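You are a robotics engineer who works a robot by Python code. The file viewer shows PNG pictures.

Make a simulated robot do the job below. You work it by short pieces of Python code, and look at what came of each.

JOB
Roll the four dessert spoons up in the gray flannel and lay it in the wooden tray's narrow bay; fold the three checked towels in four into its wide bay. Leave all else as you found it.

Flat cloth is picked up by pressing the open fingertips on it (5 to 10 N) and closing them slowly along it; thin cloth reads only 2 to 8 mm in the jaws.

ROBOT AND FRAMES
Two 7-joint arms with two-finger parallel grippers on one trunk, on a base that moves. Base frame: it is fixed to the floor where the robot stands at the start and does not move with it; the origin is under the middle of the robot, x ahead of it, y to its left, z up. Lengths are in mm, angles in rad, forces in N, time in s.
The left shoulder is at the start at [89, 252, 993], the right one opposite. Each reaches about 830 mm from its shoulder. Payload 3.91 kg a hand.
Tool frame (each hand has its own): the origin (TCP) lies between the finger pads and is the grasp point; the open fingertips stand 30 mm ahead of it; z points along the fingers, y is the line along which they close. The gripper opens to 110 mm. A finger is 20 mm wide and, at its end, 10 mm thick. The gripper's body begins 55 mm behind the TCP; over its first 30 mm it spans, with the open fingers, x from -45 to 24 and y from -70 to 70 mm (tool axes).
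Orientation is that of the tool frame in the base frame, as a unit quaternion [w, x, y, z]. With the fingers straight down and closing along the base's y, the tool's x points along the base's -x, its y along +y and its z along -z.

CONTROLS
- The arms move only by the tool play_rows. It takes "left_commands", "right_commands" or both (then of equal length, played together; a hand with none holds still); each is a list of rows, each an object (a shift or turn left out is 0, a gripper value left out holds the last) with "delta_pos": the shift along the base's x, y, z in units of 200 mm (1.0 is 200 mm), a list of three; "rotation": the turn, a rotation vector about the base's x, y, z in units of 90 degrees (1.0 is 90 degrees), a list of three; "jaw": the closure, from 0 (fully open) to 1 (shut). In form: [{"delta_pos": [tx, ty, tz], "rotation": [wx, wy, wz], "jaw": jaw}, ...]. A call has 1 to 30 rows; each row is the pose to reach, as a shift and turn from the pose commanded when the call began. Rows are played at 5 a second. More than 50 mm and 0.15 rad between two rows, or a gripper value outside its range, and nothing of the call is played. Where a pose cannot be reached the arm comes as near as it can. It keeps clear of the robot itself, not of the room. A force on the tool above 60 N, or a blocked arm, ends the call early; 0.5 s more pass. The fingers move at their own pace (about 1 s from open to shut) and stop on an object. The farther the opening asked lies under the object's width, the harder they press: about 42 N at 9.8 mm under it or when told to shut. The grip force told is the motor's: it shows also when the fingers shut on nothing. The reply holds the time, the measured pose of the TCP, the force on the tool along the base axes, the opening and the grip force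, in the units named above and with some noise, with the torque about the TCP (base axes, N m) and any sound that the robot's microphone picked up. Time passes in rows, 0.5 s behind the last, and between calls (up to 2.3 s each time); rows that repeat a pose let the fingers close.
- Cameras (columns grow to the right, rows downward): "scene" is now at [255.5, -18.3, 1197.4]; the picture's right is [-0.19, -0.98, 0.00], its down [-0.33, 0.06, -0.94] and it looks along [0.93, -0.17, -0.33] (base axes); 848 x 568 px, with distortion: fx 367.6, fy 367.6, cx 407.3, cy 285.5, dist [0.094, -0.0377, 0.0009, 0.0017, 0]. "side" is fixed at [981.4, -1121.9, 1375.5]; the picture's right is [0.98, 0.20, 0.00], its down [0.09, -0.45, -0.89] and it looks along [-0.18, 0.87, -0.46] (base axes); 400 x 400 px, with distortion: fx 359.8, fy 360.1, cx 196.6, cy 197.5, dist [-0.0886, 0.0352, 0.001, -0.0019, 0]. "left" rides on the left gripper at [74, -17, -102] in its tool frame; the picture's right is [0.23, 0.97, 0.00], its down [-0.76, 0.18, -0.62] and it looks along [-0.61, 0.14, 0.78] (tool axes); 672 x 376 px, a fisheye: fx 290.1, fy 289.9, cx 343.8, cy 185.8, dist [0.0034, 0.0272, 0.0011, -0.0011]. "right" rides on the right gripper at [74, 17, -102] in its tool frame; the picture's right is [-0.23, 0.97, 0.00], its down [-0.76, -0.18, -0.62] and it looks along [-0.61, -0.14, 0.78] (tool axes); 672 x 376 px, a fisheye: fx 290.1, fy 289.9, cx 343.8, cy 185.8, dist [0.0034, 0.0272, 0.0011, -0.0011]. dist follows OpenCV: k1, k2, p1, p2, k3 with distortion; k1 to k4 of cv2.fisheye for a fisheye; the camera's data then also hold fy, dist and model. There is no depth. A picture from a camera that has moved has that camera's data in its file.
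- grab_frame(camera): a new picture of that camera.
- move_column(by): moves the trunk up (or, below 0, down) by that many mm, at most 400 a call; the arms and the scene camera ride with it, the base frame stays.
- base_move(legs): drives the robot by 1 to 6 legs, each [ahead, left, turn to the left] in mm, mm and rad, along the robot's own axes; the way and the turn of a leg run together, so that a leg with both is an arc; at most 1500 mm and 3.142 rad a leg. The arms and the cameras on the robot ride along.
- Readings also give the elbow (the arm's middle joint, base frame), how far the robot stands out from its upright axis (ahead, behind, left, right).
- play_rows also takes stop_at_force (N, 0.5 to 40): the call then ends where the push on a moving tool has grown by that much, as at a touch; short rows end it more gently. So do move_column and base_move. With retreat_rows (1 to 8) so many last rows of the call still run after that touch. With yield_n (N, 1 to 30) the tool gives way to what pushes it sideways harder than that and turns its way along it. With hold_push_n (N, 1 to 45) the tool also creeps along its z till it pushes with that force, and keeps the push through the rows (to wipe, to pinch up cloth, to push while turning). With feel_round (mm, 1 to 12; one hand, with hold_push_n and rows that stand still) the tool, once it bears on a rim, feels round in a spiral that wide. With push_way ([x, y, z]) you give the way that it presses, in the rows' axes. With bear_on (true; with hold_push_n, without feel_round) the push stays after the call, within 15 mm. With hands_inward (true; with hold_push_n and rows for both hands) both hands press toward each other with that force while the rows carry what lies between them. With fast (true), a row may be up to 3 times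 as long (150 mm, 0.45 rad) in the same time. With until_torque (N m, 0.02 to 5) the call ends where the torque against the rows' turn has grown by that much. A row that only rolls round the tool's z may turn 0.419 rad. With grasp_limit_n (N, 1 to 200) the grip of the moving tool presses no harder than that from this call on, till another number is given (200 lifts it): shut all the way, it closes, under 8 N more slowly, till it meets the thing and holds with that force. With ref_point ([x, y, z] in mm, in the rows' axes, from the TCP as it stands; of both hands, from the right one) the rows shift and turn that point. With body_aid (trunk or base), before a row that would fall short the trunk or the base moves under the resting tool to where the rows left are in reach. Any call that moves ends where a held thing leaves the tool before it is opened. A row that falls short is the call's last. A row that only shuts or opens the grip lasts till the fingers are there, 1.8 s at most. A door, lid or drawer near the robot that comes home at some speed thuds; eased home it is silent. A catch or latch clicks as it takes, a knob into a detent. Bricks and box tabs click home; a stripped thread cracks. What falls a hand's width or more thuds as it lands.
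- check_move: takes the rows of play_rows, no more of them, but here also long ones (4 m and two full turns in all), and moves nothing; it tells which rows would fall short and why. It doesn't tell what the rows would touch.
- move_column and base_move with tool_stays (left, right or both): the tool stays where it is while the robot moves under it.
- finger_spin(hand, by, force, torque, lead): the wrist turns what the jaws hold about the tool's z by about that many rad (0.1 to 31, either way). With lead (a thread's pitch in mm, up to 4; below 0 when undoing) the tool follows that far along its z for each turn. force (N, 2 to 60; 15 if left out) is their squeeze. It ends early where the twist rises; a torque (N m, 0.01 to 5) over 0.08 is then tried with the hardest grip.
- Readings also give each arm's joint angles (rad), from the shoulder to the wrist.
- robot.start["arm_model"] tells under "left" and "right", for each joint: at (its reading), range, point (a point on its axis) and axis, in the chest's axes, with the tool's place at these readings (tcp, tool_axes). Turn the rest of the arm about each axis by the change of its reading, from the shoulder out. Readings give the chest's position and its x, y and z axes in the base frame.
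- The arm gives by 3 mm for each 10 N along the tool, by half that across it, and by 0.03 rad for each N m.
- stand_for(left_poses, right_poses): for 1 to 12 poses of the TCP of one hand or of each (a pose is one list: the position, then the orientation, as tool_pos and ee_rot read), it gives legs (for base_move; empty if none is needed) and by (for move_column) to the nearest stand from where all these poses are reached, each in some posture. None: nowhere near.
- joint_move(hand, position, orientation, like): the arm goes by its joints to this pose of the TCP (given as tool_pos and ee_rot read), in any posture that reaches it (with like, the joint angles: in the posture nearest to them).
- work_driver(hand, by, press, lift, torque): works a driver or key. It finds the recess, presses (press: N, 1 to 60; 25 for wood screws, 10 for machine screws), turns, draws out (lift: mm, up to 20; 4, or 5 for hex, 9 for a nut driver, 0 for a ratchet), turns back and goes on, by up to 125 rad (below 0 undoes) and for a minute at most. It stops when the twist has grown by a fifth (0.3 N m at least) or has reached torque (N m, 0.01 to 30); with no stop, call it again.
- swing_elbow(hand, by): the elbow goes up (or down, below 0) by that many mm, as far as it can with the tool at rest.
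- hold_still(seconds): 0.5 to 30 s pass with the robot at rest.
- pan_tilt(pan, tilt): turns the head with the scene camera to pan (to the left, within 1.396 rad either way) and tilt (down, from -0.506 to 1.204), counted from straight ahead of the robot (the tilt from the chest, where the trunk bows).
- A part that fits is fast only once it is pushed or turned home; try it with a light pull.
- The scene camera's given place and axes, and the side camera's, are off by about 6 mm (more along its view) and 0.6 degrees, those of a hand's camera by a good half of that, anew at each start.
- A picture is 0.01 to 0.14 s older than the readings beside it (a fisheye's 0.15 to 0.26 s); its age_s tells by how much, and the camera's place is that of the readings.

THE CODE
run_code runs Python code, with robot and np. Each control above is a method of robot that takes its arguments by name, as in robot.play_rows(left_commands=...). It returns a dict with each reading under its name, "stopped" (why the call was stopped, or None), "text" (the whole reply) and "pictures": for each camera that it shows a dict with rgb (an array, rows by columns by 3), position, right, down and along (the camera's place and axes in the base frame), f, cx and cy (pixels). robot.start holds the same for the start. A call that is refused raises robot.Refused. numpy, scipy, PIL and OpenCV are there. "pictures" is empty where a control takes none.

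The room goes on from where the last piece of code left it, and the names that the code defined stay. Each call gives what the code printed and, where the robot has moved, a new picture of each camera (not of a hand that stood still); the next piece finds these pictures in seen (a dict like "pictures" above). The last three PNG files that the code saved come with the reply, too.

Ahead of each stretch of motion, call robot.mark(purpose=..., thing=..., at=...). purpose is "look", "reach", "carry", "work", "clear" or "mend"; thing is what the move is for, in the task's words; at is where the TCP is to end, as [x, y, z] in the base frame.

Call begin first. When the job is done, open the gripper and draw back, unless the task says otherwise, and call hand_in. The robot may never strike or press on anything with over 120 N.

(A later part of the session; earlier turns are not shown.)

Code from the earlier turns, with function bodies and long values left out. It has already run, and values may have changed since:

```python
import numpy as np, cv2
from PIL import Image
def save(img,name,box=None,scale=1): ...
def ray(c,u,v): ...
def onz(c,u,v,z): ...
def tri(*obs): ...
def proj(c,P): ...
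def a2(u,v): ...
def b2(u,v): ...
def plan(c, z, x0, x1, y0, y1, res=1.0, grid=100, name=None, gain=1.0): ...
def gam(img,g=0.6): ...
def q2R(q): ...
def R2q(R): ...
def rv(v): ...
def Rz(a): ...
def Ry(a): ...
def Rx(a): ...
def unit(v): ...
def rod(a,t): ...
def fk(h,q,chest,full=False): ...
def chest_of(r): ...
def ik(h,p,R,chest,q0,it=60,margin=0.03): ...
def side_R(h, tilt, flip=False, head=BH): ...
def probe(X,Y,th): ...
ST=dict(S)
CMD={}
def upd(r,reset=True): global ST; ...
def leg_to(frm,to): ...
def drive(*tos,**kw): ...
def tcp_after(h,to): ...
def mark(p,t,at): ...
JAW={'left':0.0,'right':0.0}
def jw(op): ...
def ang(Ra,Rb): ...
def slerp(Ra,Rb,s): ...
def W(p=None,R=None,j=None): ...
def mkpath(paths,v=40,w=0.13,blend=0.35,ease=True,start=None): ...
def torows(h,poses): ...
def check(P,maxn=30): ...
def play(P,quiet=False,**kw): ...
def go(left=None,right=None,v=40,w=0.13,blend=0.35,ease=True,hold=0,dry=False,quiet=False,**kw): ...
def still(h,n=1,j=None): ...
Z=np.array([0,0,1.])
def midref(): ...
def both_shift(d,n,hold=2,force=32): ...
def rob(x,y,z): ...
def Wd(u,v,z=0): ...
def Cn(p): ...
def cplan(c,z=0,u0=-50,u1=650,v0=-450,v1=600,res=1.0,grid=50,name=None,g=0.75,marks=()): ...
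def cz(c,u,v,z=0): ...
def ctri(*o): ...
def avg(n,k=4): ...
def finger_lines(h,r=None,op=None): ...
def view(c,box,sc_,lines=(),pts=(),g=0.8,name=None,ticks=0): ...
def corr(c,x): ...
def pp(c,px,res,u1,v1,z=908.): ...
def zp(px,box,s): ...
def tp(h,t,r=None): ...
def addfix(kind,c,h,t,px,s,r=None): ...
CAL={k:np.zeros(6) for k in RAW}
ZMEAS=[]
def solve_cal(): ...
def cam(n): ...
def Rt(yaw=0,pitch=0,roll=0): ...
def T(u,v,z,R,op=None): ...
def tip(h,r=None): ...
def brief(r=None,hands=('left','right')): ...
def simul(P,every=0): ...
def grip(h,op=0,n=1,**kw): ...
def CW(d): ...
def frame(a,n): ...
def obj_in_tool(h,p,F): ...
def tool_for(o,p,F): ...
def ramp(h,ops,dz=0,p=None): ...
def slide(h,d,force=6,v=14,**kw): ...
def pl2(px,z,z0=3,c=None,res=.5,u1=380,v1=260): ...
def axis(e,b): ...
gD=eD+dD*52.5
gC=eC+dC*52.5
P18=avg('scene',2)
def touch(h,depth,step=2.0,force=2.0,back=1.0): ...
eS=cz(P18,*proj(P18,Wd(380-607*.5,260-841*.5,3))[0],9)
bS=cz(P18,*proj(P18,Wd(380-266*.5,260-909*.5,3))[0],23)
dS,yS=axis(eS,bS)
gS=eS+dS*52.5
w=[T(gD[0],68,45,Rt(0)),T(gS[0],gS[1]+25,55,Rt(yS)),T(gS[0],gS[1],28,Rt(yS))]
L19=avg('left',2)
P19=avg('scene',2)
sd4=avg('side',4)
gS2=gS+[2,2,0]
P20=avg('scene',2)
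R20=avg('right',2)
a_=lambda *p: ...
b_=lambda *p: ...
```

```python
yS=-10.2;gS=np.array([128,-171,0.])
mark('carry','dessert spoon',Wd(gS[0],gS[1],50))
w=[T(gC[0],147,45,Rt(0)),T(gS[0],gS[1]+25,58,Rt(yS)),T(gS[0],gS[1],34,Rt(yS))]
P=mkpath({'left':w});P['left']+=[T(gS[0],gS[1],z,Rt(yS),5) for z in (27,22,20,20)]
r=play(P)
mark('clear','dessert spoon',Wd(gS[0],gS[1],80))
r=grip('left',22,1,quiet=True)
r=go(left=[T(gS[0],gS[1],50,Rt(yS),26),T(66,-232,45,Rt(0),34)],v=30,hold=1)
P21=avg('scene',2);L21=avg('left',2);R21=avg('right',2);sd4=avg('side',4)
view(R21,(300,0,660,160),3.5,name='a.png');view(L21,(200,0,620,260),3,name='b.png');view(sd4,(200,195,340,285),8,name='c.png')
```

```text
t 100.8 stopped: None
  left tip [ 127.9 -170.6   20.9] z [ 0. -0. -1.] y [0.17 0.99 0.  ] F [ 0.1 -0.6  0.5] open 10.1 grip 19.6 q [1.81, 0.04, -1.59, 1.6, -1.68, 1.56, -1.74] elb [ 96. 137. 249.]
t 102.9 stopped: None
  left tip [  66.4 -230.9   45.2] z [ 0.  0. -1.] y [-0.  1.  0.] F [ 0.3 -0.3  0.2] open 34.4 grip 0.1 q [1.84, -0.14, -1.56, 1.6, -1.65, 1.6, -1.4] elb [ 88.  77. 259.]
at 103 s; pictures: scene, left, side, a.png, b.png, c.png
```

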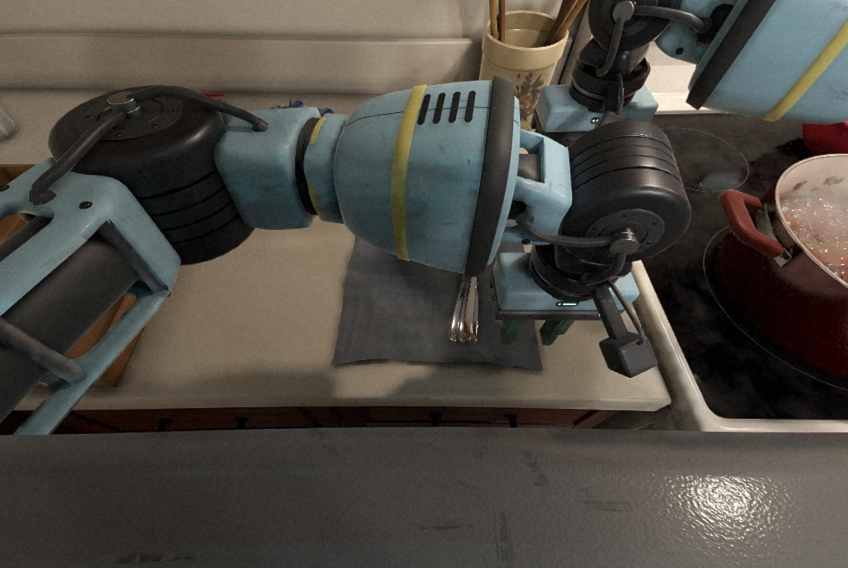

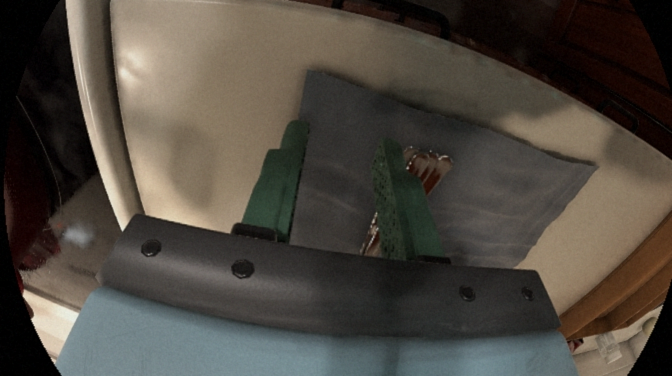

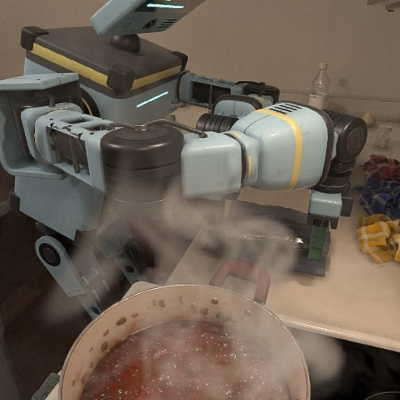

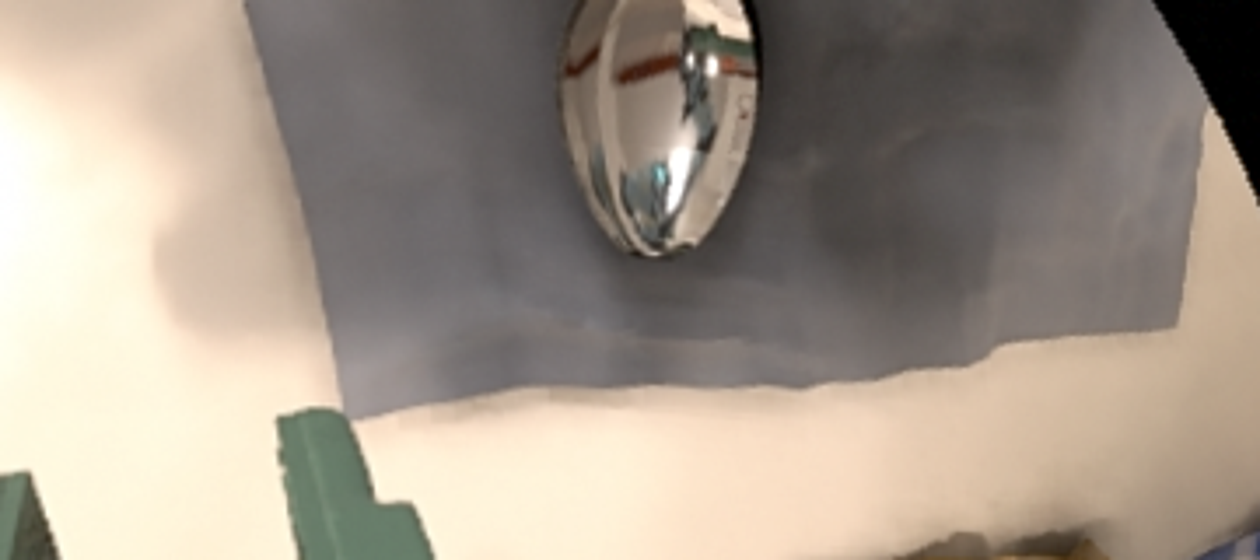

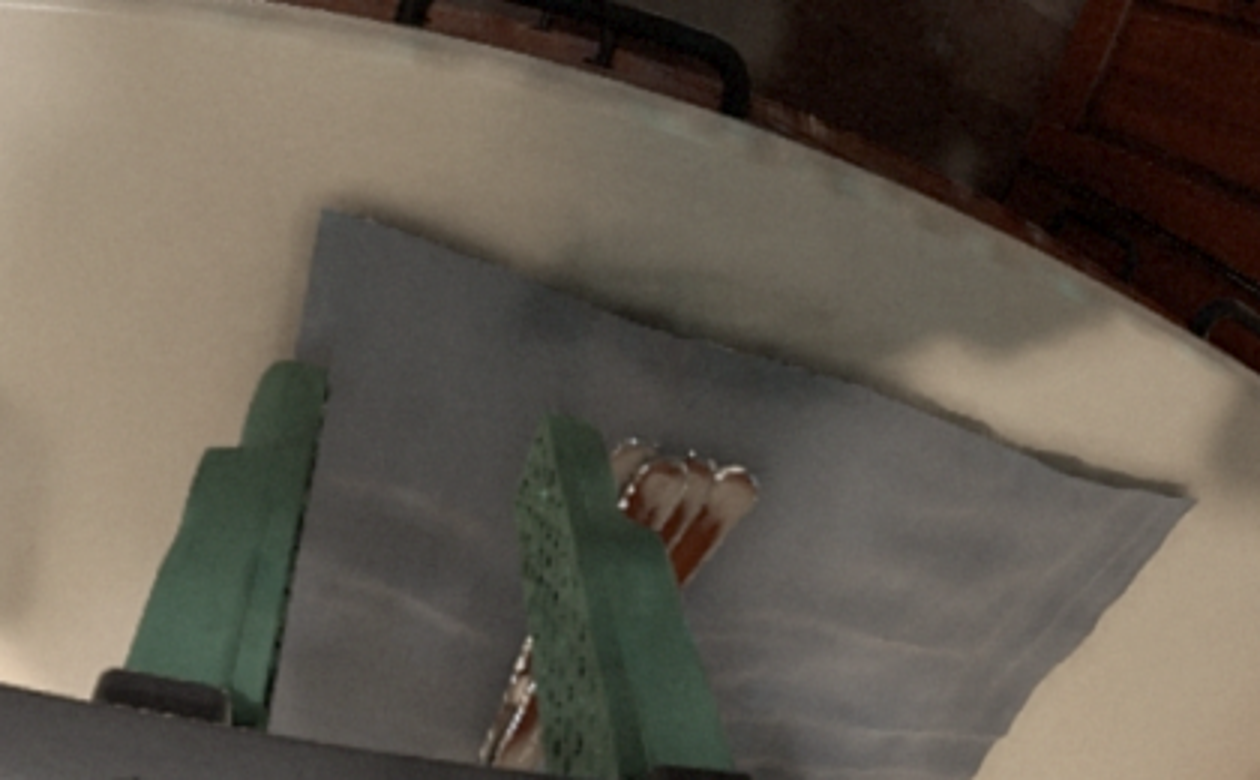

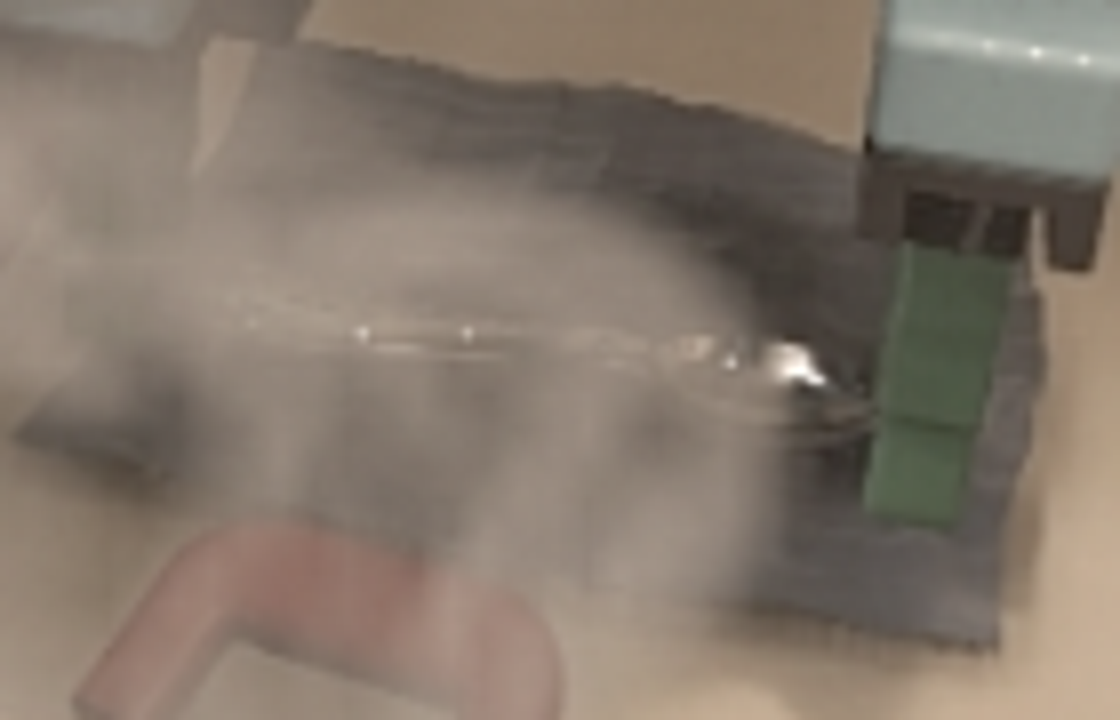

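```python
ZMEAS.append((912.5,0.5))
zc,PT=solve_cal();ZC=912.5
P21=avg('scene',2);L21=avg('left',3);R21=avg('right',3)
a=cplan(L21,z=1.5,u0=10,u1=150,v0=-310,v1=-110,res=.25,grid=20);b=cplan(R21,z=1.5,u0=200,u1=340,v0=-310,v1=-110,res=.25,grid=20,g=1.1)
Image.fromarray(np.vstack([b,a])).save('a.png')
cplan(corr(P18['raw']|{'rgb':P18['rgb']},CAL['scene']),z=1.5,u0=0,u1=380,v0=-320,v1=60,res=.4,grid=20,name='b.png')
```

```text
scene [-3.7 -1.9  1.7] [ 0.42 -0.01  0.08]
left [ 1.7 -0.1  2.7] [ 0.43 -0.05  0.65]
right [-0.7 -0.9 -0.8] [-0.2  -0.08 -0.17]
zc 912.4 dopen 1.35 rms 0.54
at 103 s; pictures: a.png, b.png
```

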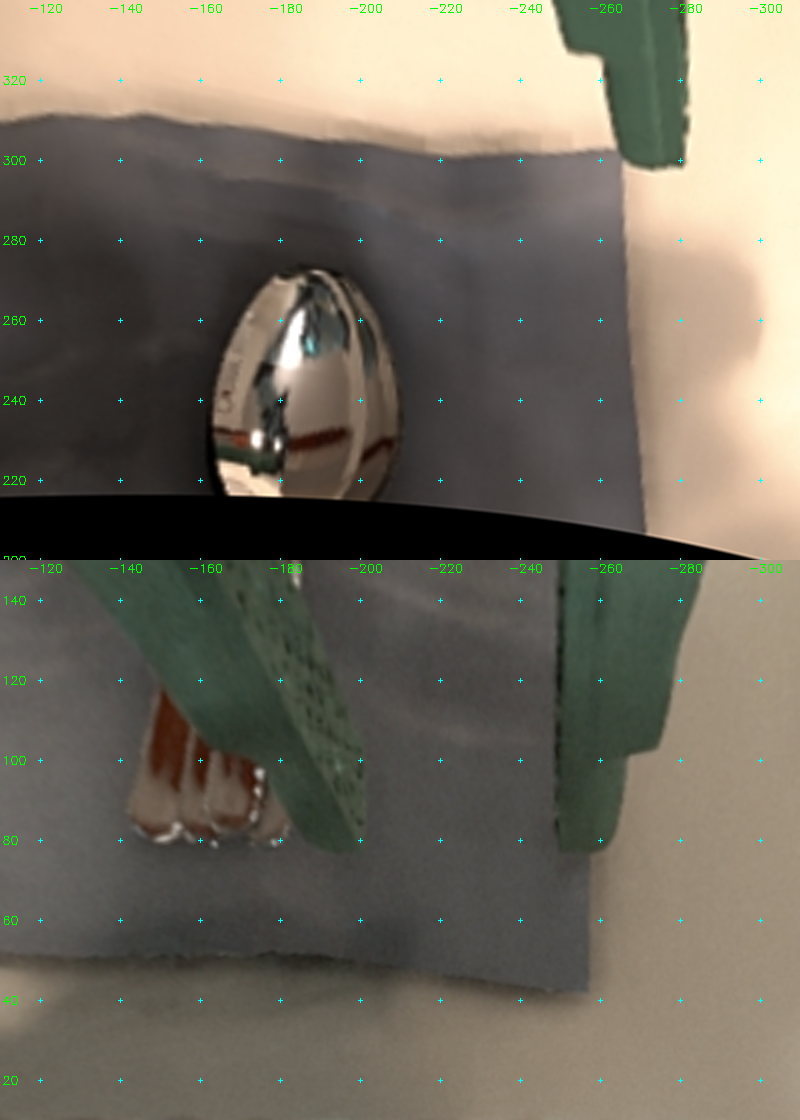

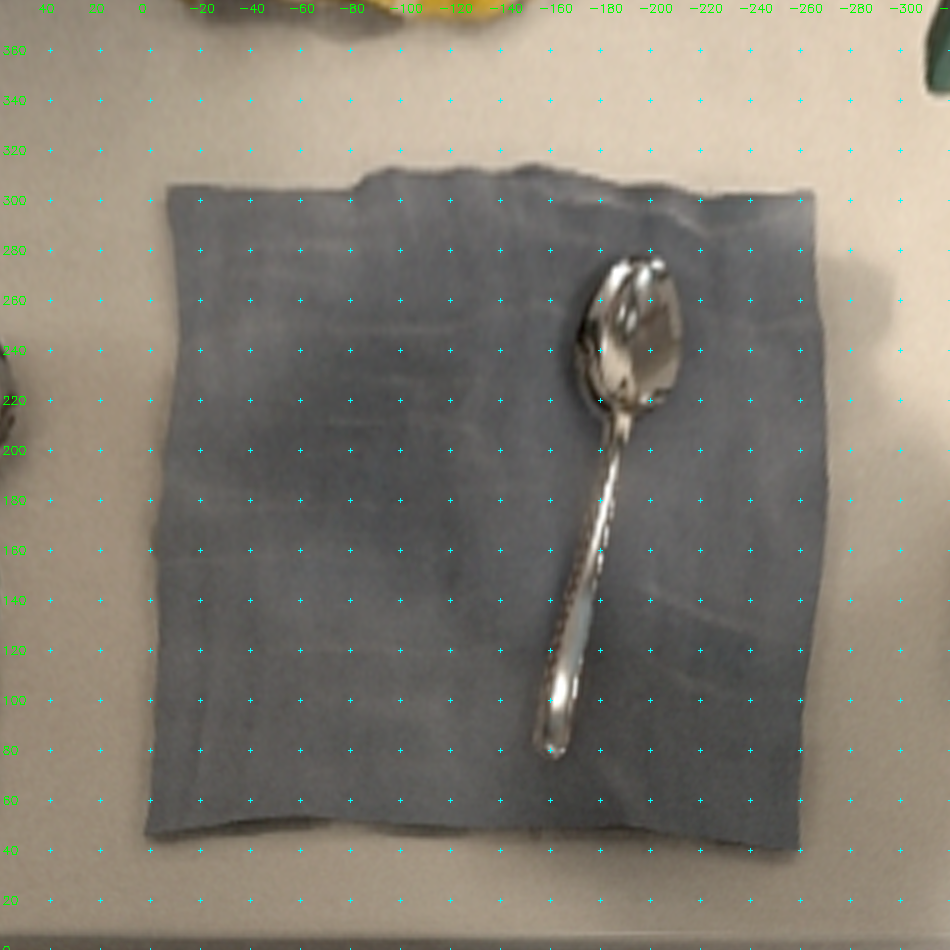

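```python
def fz(h): return ST[h+'_contact_force'][2]
def pinch(hands,op,shift,force=6,step=4.0,pre=3,limit=200):
    """press, then close from op to 0; shift: {hand: counter-axes vector} run evenly with the closing"""
    n=int(np.ceil(op/step));P={}
    for h in hands:
        p,R=CMD[h];d=CW(shift.get(h,[0,0,0]))
        P[h]=[(p,R,JAW[h])]*pre+[(p+d*(i+1)/n,R,jw(op*(1-(i+1)/n))) for i in range(n)]
        P[h]+=[P[h][-1]]*2
    r=play(P,hold_push_n=force,grasp_limit_n=limit)
    for h in hands: # the aim lies deeper than the tool while it presses
        CMD[h]=(CMD[h][0]-Z*0.3*max(0,fz(h)),CMD[h][1])
    return r
upd(ST)
mark('reach','gray flannel',Wd(287,-245,33))
r=go([T(62,-234,28,Rt(0),28),T(58,-236.5,4,Rt(0),28)],[T(287,-247,35,Rt(0),28),T(287,-245,4,Rt(0),28)],v=25)
mark('work','gray flannel',Wd(287,-233,31))
r=pinch(('left','right'),28,{'left':[0,12,0],'right':[0,12,0]})
def handviews(name='a.png',box=(230,20,470,240),s=3,g=.7):
    Image.fromarray(np.hstack([view(avg('left',2),box,s,g=g),view(avg('right',2),box,s,g=g)])).save(name)
handviews()
```

```text
t 104.5 stopped: None
  left tip [  57.3 -237.2    4.2] z [ 0.  0. -1.] y [-0.  1.  0.] F [ 0.1 -0.3  0.2] open 28.3 grip 0.1 q [1.78, -0.17, -1.62, 1.59, -1.71, 1.54, -1.38] elb [ 85.  70. 236.]
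  right tip [ 287.4 -245.1    4.1] z [-0. -0. -1.] y [ 0.  1. -0.] F [-0.  -0.5  0.5] open 27.7 grip 0.0 q [1.85, 0.45, -1.64, 1.35, -1.61, 1.46, -2.23] elb [  77. -467.  260.]
t 107.1 stopped: None
  left tip [  56.6 -225.6    1.6] z [-0.   -0.01 -1.  ] y [-0.    1.   -0.01] F [ 0.9 -1.   4.7] open 2.2 grip 4.9 q [1.78, -0.13, -1.63, 1.63, -1.72, 1.53, -1.38] elb [ 88.  82. 234.]
  right tip [ 286.6 -233.1    0.8] z [ 0.  0. -1.] y [-0.  1.  0.] F [-0.4 -1.4  6.3] open 2.2 grip 8.8 q [1.84, 0.42, -1.64, 1.34, -1.62, 1.46, -2.22] elb [  79. -459.  256.]
at 107 s; pictures: scene, right, left, side, a.png
```

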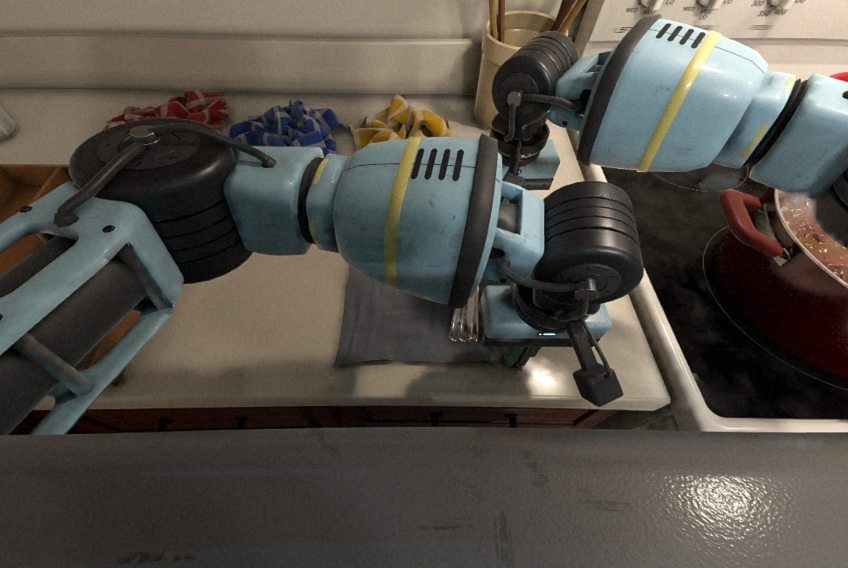

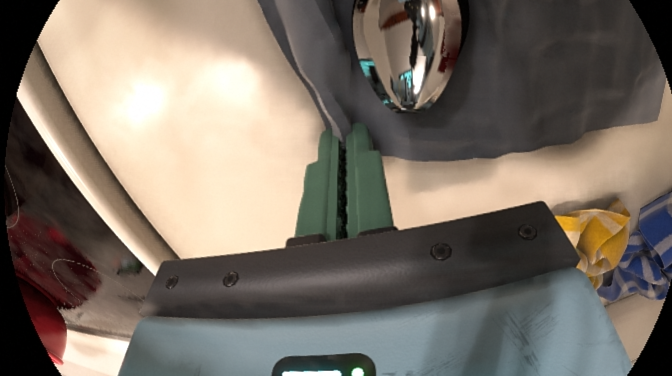

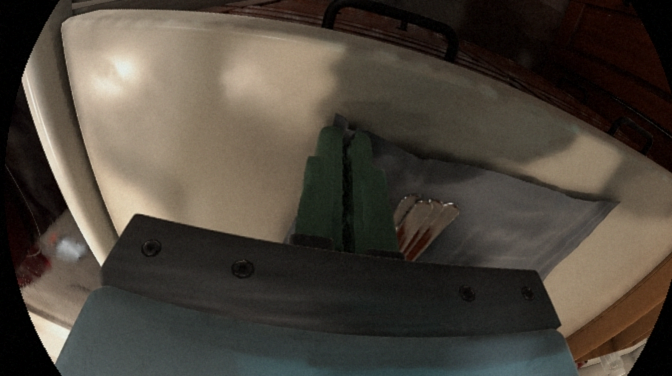

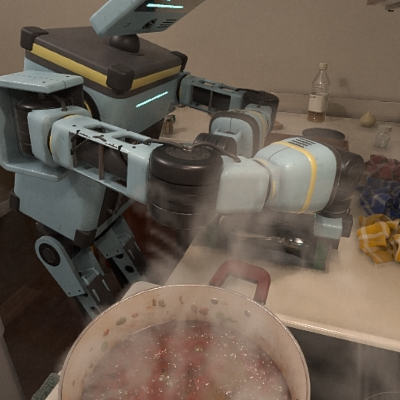

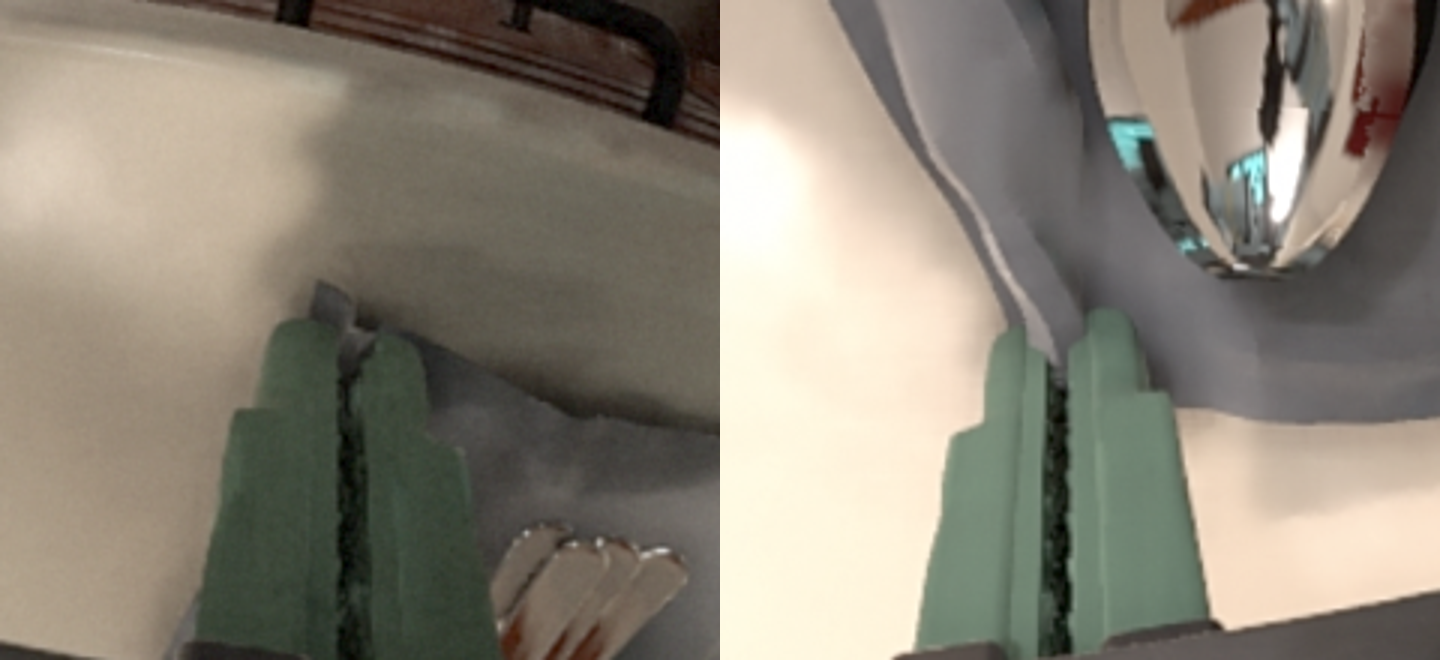

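```python
wl=[T(57,-224,14,Rt(0,0,0)),T(57,-212,30,Rt(0,0,-8)),T(57,-190,34,Rt(0,0,-18)),T(57,-170,22,Rt(0,0,-28))]
wr=[T(287,-231,15,Rt(0,0,0)),T(287,-217,35,Rt(0,0,-5)),T(287,-190,42,Rt(0,0,-12)),T(287,-162,36,Rt(0,0,-18))]
P=go(wl,wr,v=12,w=.1,dry=True)
```

```text
check 10 rows: every row is in reach
 sim left worst 0.3 q end [1.64, 0.35, -1.51, 2.09, -1.9, 1.19, -1.41] elbow end [ 75. 241. 194.] elbow box [ 75.  83. 194.] [ 95. 241. 242.]
 sim right worst 0.3 q end [1.94, 0.05, -1.73, 1.06, -1.64, 1.7, -2.14] elbow end [  98. -335.  284.] elbow box [  79. -459.  259.] [  98. -335.  286.]
at 107 s; pictures: scene, side
```

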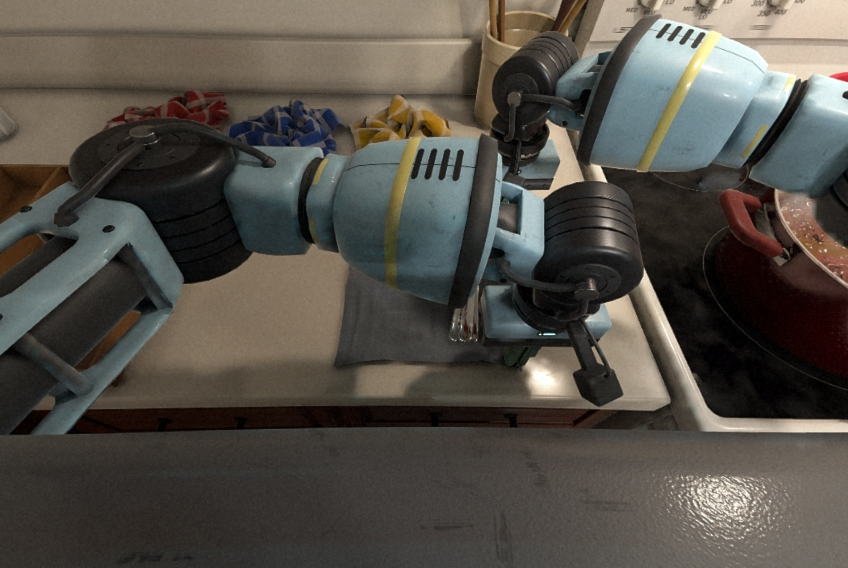

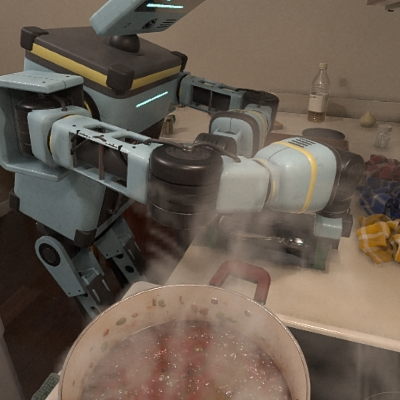

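```python
mark('work','gray flannel',wr[-1][0])
r=go(wl[:3],wr[:3],v=12,w=.1)
handviews(box=(200,0,560,260),s=2)
```

```text
t 109.2 stopped: None
  left tip [  57.8 -189.6   32.8] z [ 0.   -0.31 -0.95] y [ 0.01  0.95 -0.31] F [ 0.6 -0.7  0.1] open 2.2 grip 5.0 q [1.73, 0.18, -1.52, 1.97, -1.8, 1.35, -1.36] elb [ 92. 184. 222.]
  right tip [ 287.1 -189.6   40.9] z [-0.   -0.21 -0.98] y [ 0.    0.98 -0.21] F [-0.7 -0.1  0.2] open 2.2 grip 9.0 q [1.94, 0.2, -1.69, 1.2, -1.63, 1.65, -2.14] elb [  98. -385.  286.]
at 109 s; pictures: scene, right, left, side, a.png
```

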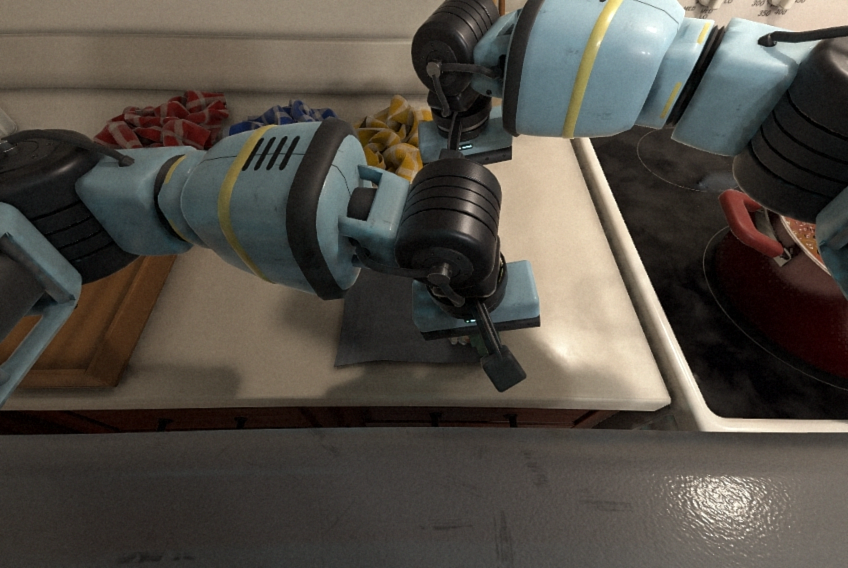

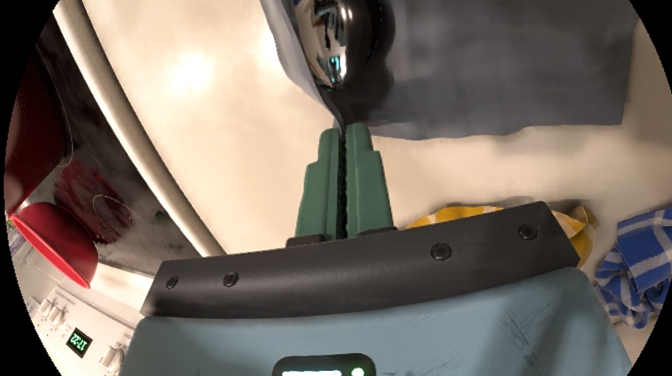

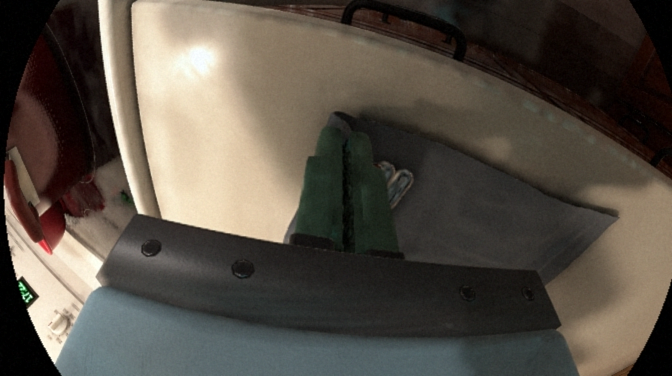

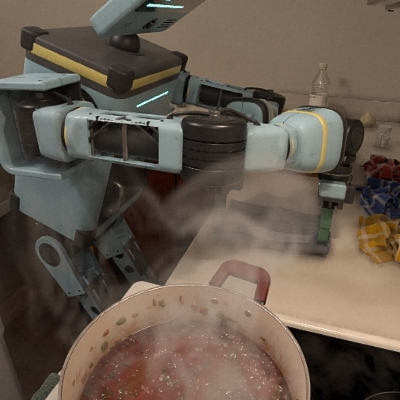

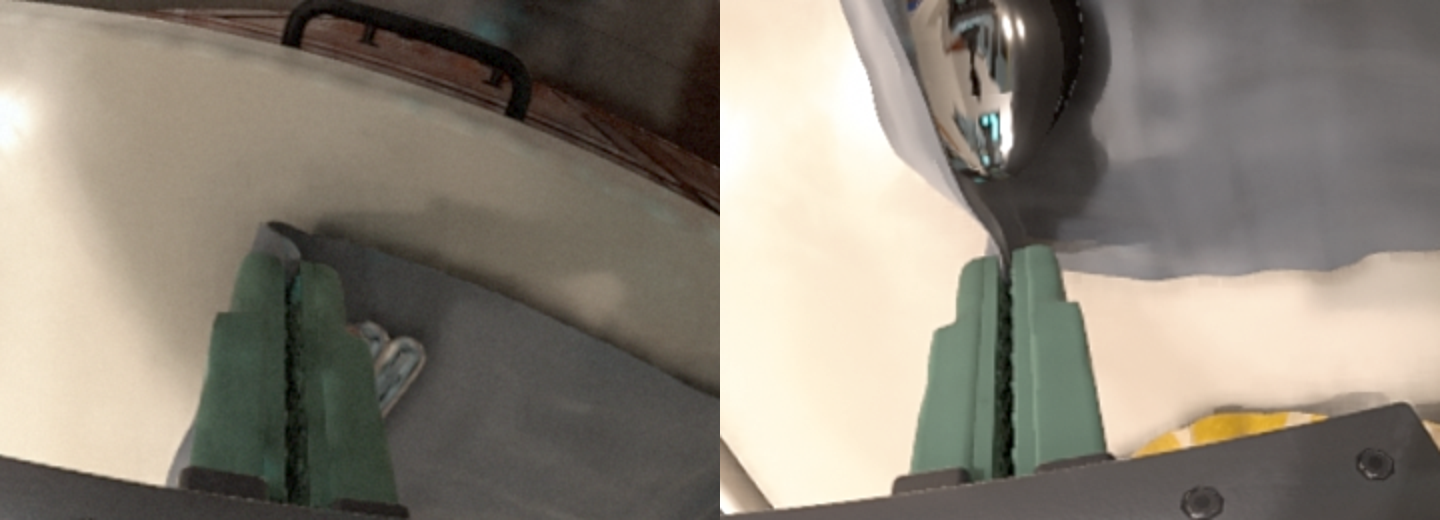

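```python
wl=[T(56,-175,33,Rt(0,0,-24)),T(56,-160,25,Rt(0,0,-30))]
wr=[T(288,-170,46,Rt(0,0,-16)),T(288,-150,40,Rt(0,0,-20))]
mark('work','gray flannel',wr[-1][0])
r=go(wl,wr,v=10,w=.1)
handviews(box=(200,0,560,260),s=2)
view(avg('side',4),(200,185,350,275),8,name='b.png')
```

```text
t 111.0 stopped: None
  left tip [  56.8 -159.9   23.9] z [ 0.   -0.5  -0.87] y [ 0.    0.87 -0.5 ] F [ 1.7 -1.   0.1] open 2.2 grip 4.7 q [1.62, 0.4, -1.5, 2.13, -1.91, 1.16, -1.43] elb [ 69. 256. 191.]
  right tip [ 288.4 -150.    38.9] z [-0.   -0.34 -0.94] y [-0.    0.94 -0.34] F [-0.3  0.2  0.2] open 2.2 grip 9.6 q [1.94, -0.02, -1.74, 0.98, -1.65, 1.73, -2.15] elb [  97. -314.  284.]
at 111 s; pictures: scene, right, left, side, a.png, b.png
```

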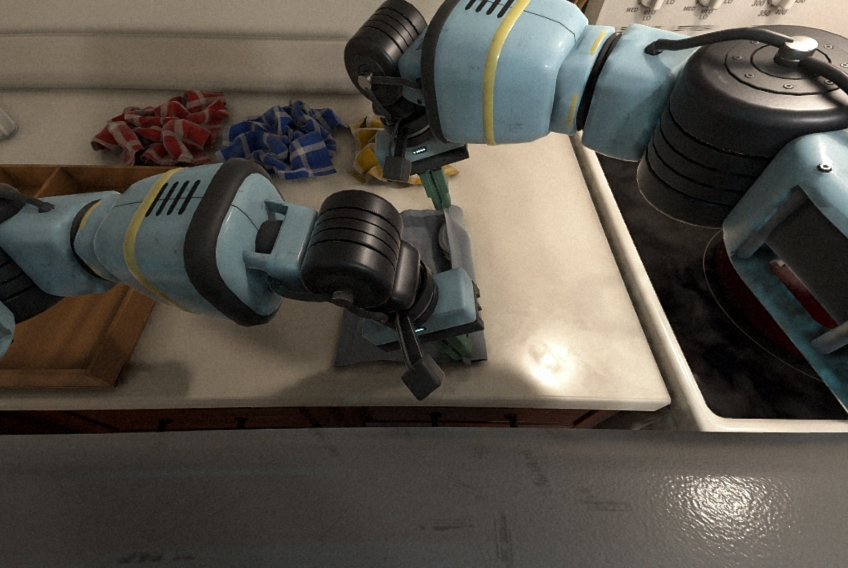

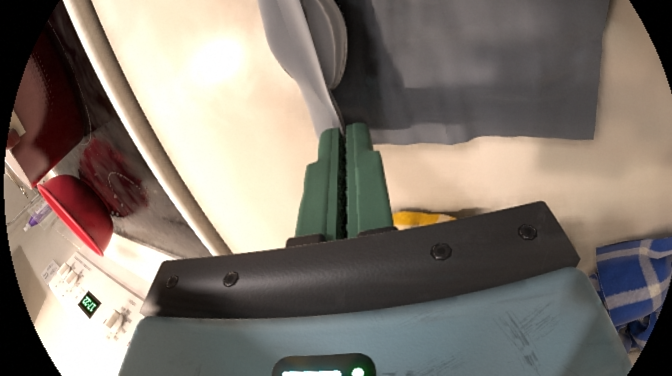

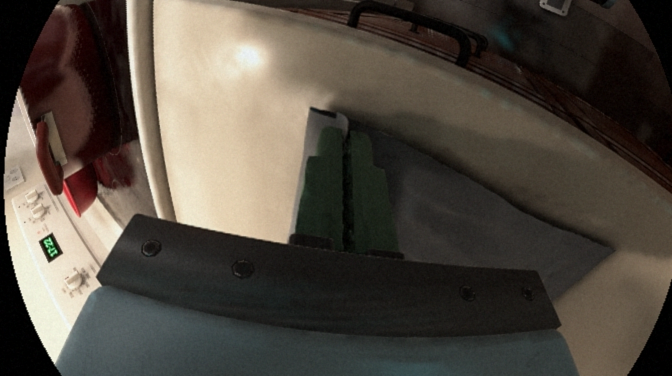

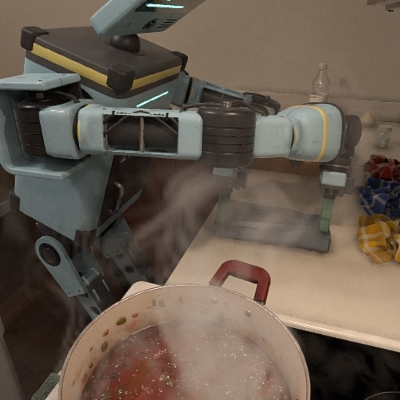

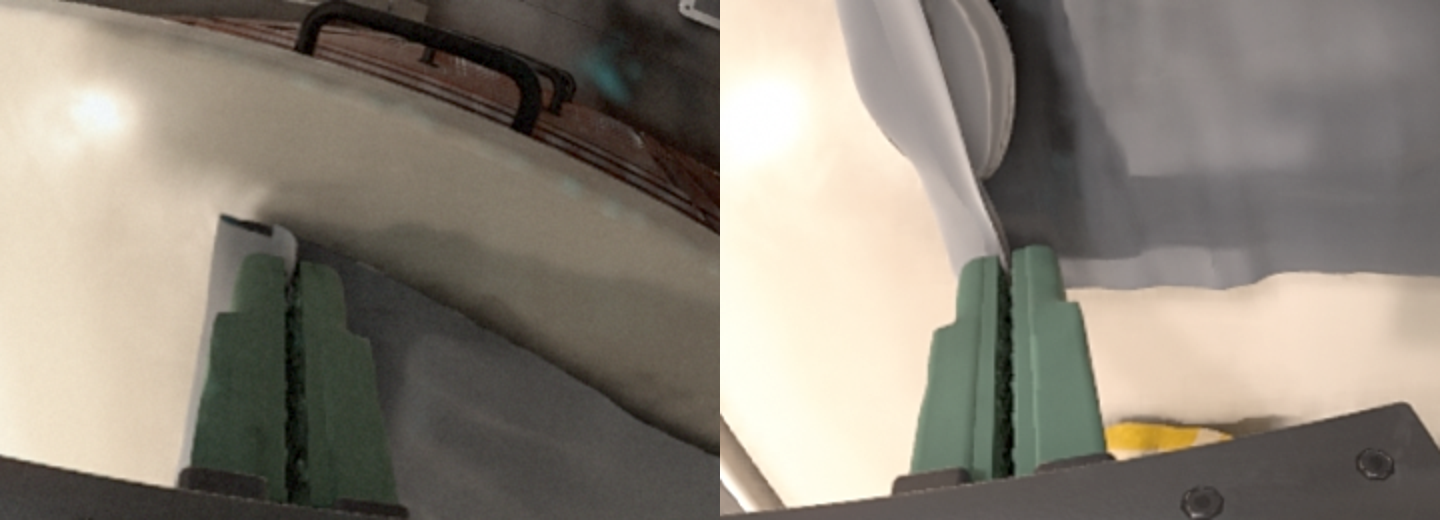

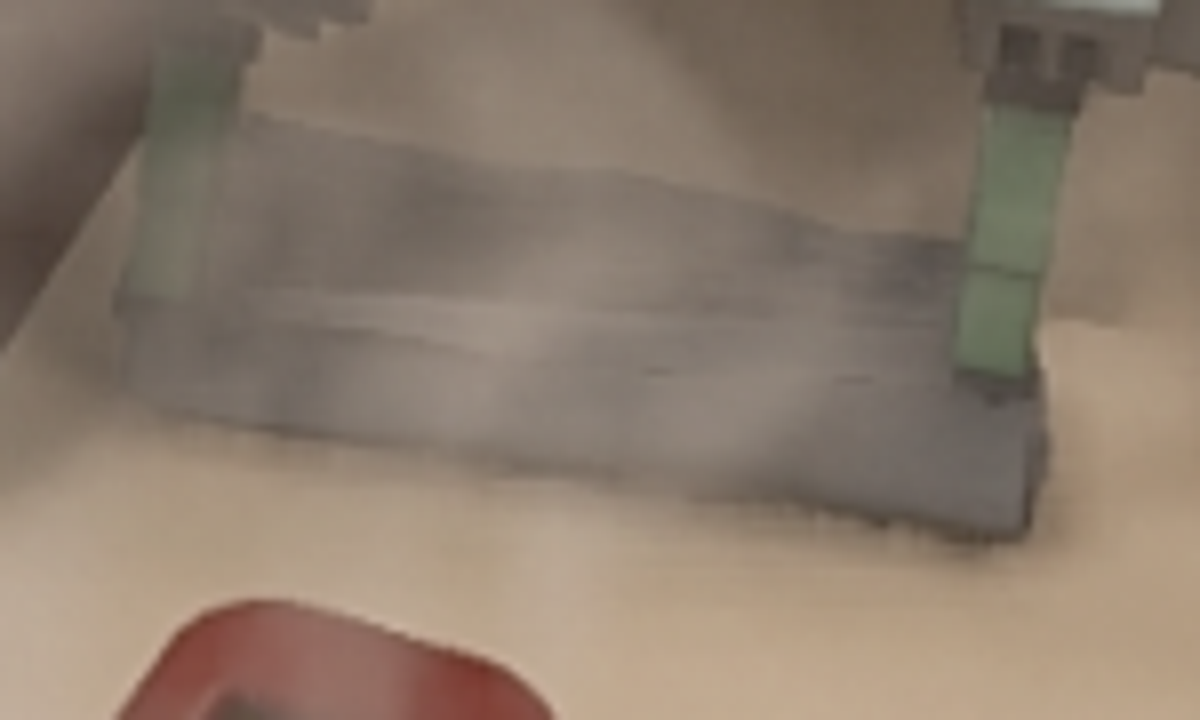

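```python
P22=avg('scene',3);R22=avg('right',3);L22=avg('left',3)
view(P22,(400,170,520,380),5,name='a.png',g=.6,ticks=20)
view(R22,(240,0,420,160),6,name='b.png',g=.9,ticks=20)
a=cplan(R22,z=22,u0=200,u1=340,v0=-230,v1=-60,res=.25,grid=20,g=1);b=cplan(P22,z=22,u0=200,u1=340,v0=-230,v1=-60,res=.25,grid=20,g=.6)
Image.fromarray(np.hstack([a,b])).save('c.png')
```

```text
at 111 s; pictures: a.png, b.png, c.png
```

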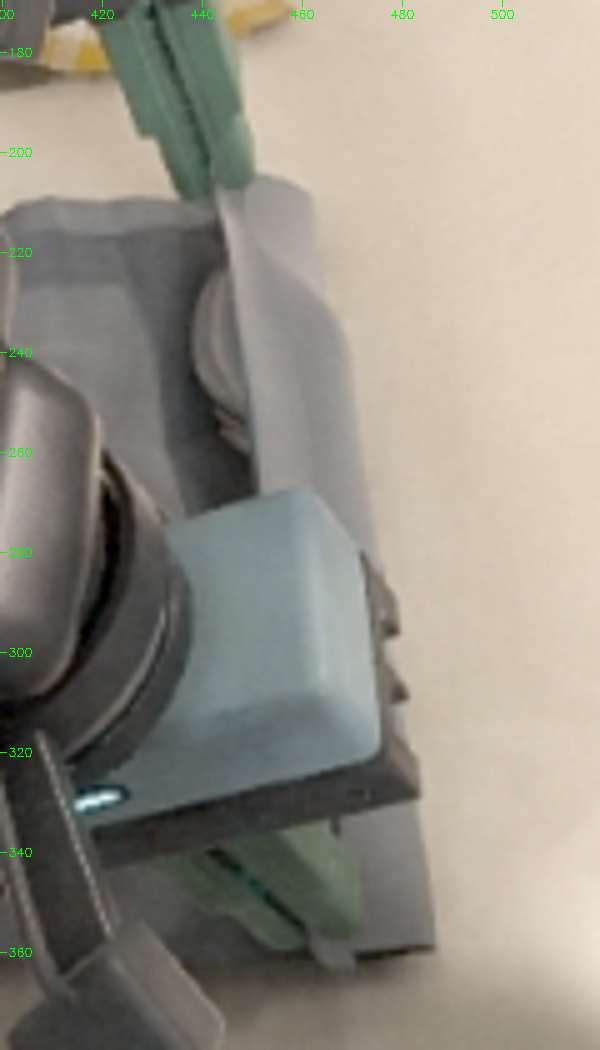

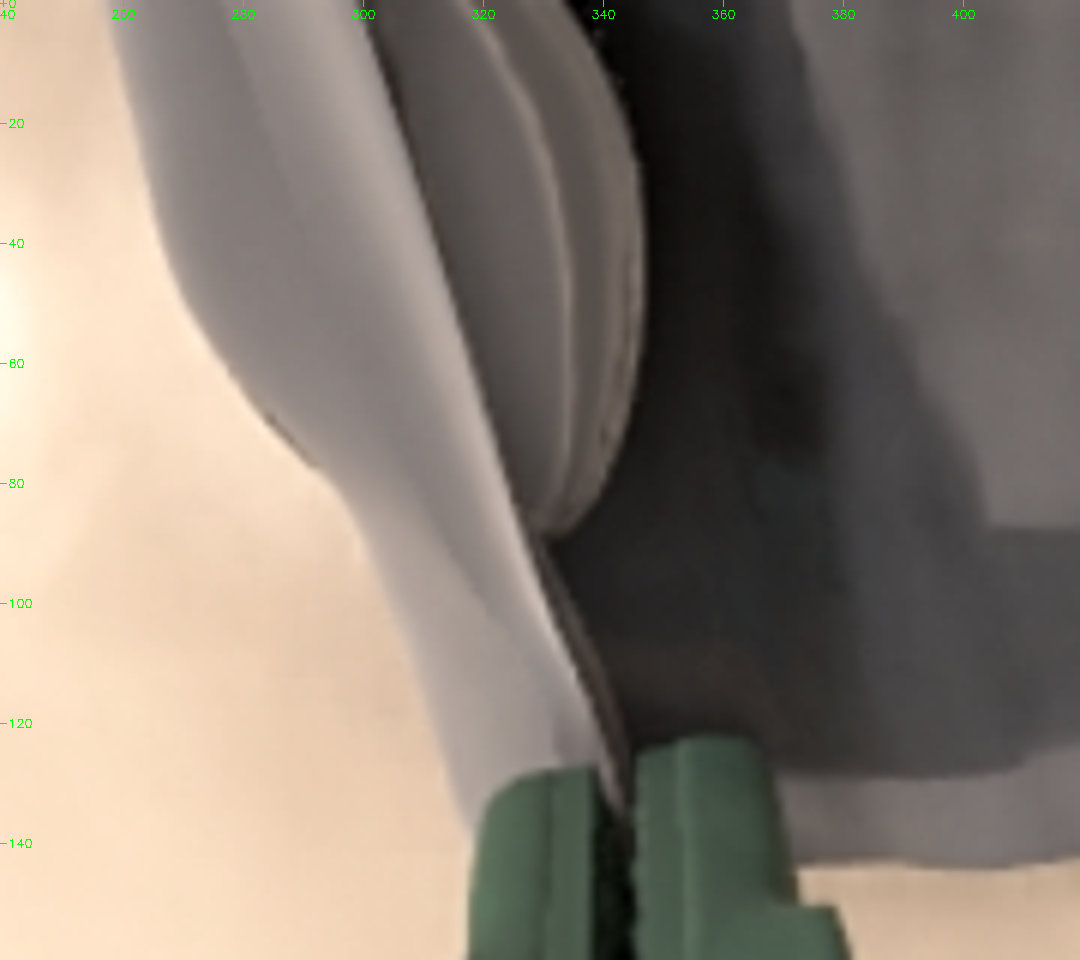

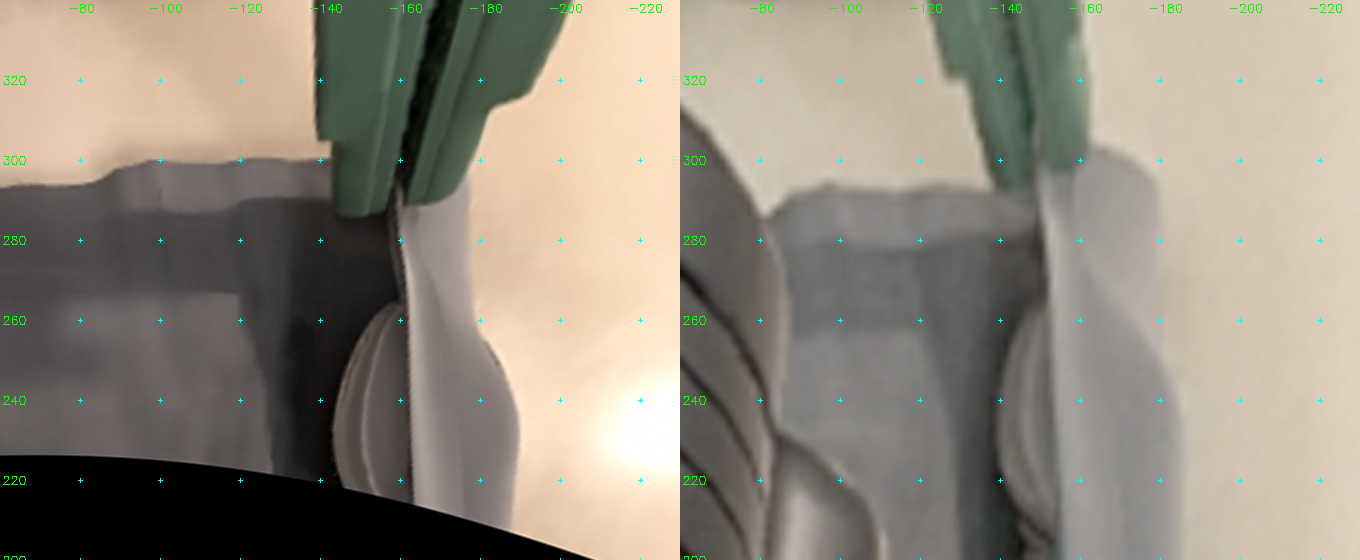

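```python
wl=[T(56,-148,17,Rt(0,0,-34))];wr=[T(288,-134,29,Rt(0,0,-22))]
mark('work','gray flannel',wr[-1][0])
r=go(wl,wr,v=8,w=.1,quiet=True)
mark('clear','gray flannel',Wd(288,-60,90))
r=play({h:still(h,1,jw(16)) for h in ('left','right')},quiet=True)
wl=[T(56,-126,20,Rt(0,0,-30),16),T(58,-90,50,Rt(0,0,-20),22),T(60,-24,45,Rt(0,0,0),28)]
wr=[T(288,-112,29,Rt(0,0,-20),16),T(286,-85,55,Rt(0,3,-10),22),T(284,-40,45,Rt(0,6,8),28)]
P=mkpath({'left':wl,'right':wr},v=18);c_=check(P);simul(P)
if 'every row' in c_['text']: r=play(P)
handviews(box=(40,0,640,300),s=1.2)
```

```text
check 8 rows: every row is in reach
 sim left worst 0.3 q end [1.85, 0.49, -1.56, 2.2, -1.63, 1.59, -1.43] elbow end [ 72. 285. 262.] elbow box [ 55. 285. 183.] [ 72. 293. 262.]
 sim right worst 0.3 q end [1.88, 0.04, -1.57, 1.15, -1.65, 1.38, -2.03] elbow end [  98. -333.  268.] elbow box [  90. -333.  268.] [  98. -274.  286.]
t 115.1 stopped: None
  left tip [ 61.3 -22.5  44.1] z [-0.  0. -1.] y [-0.  1.  0.] F [ 0.  -0.4 -0.2] open 27.2 grip 0.1 q [1.86, 0.49, -1.57, 2.19, -1.63, 1.58, -1.44] elb [ 72. 286. 262.]
  right tip [284.2 -39.4  44.5] z [ 0.1   0.14 -0.98] y [-0.01  0.99  0.14] F [-0.2 -1.1 -0.1] open 27.2 grip 0.1 q [1.87, 0.04, -1.56, 1.15, -1.65, 1.38, -2.03] elb [  98. -333.  266.]
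at 115 s; pictures: scene, right, left, side, a.png
```

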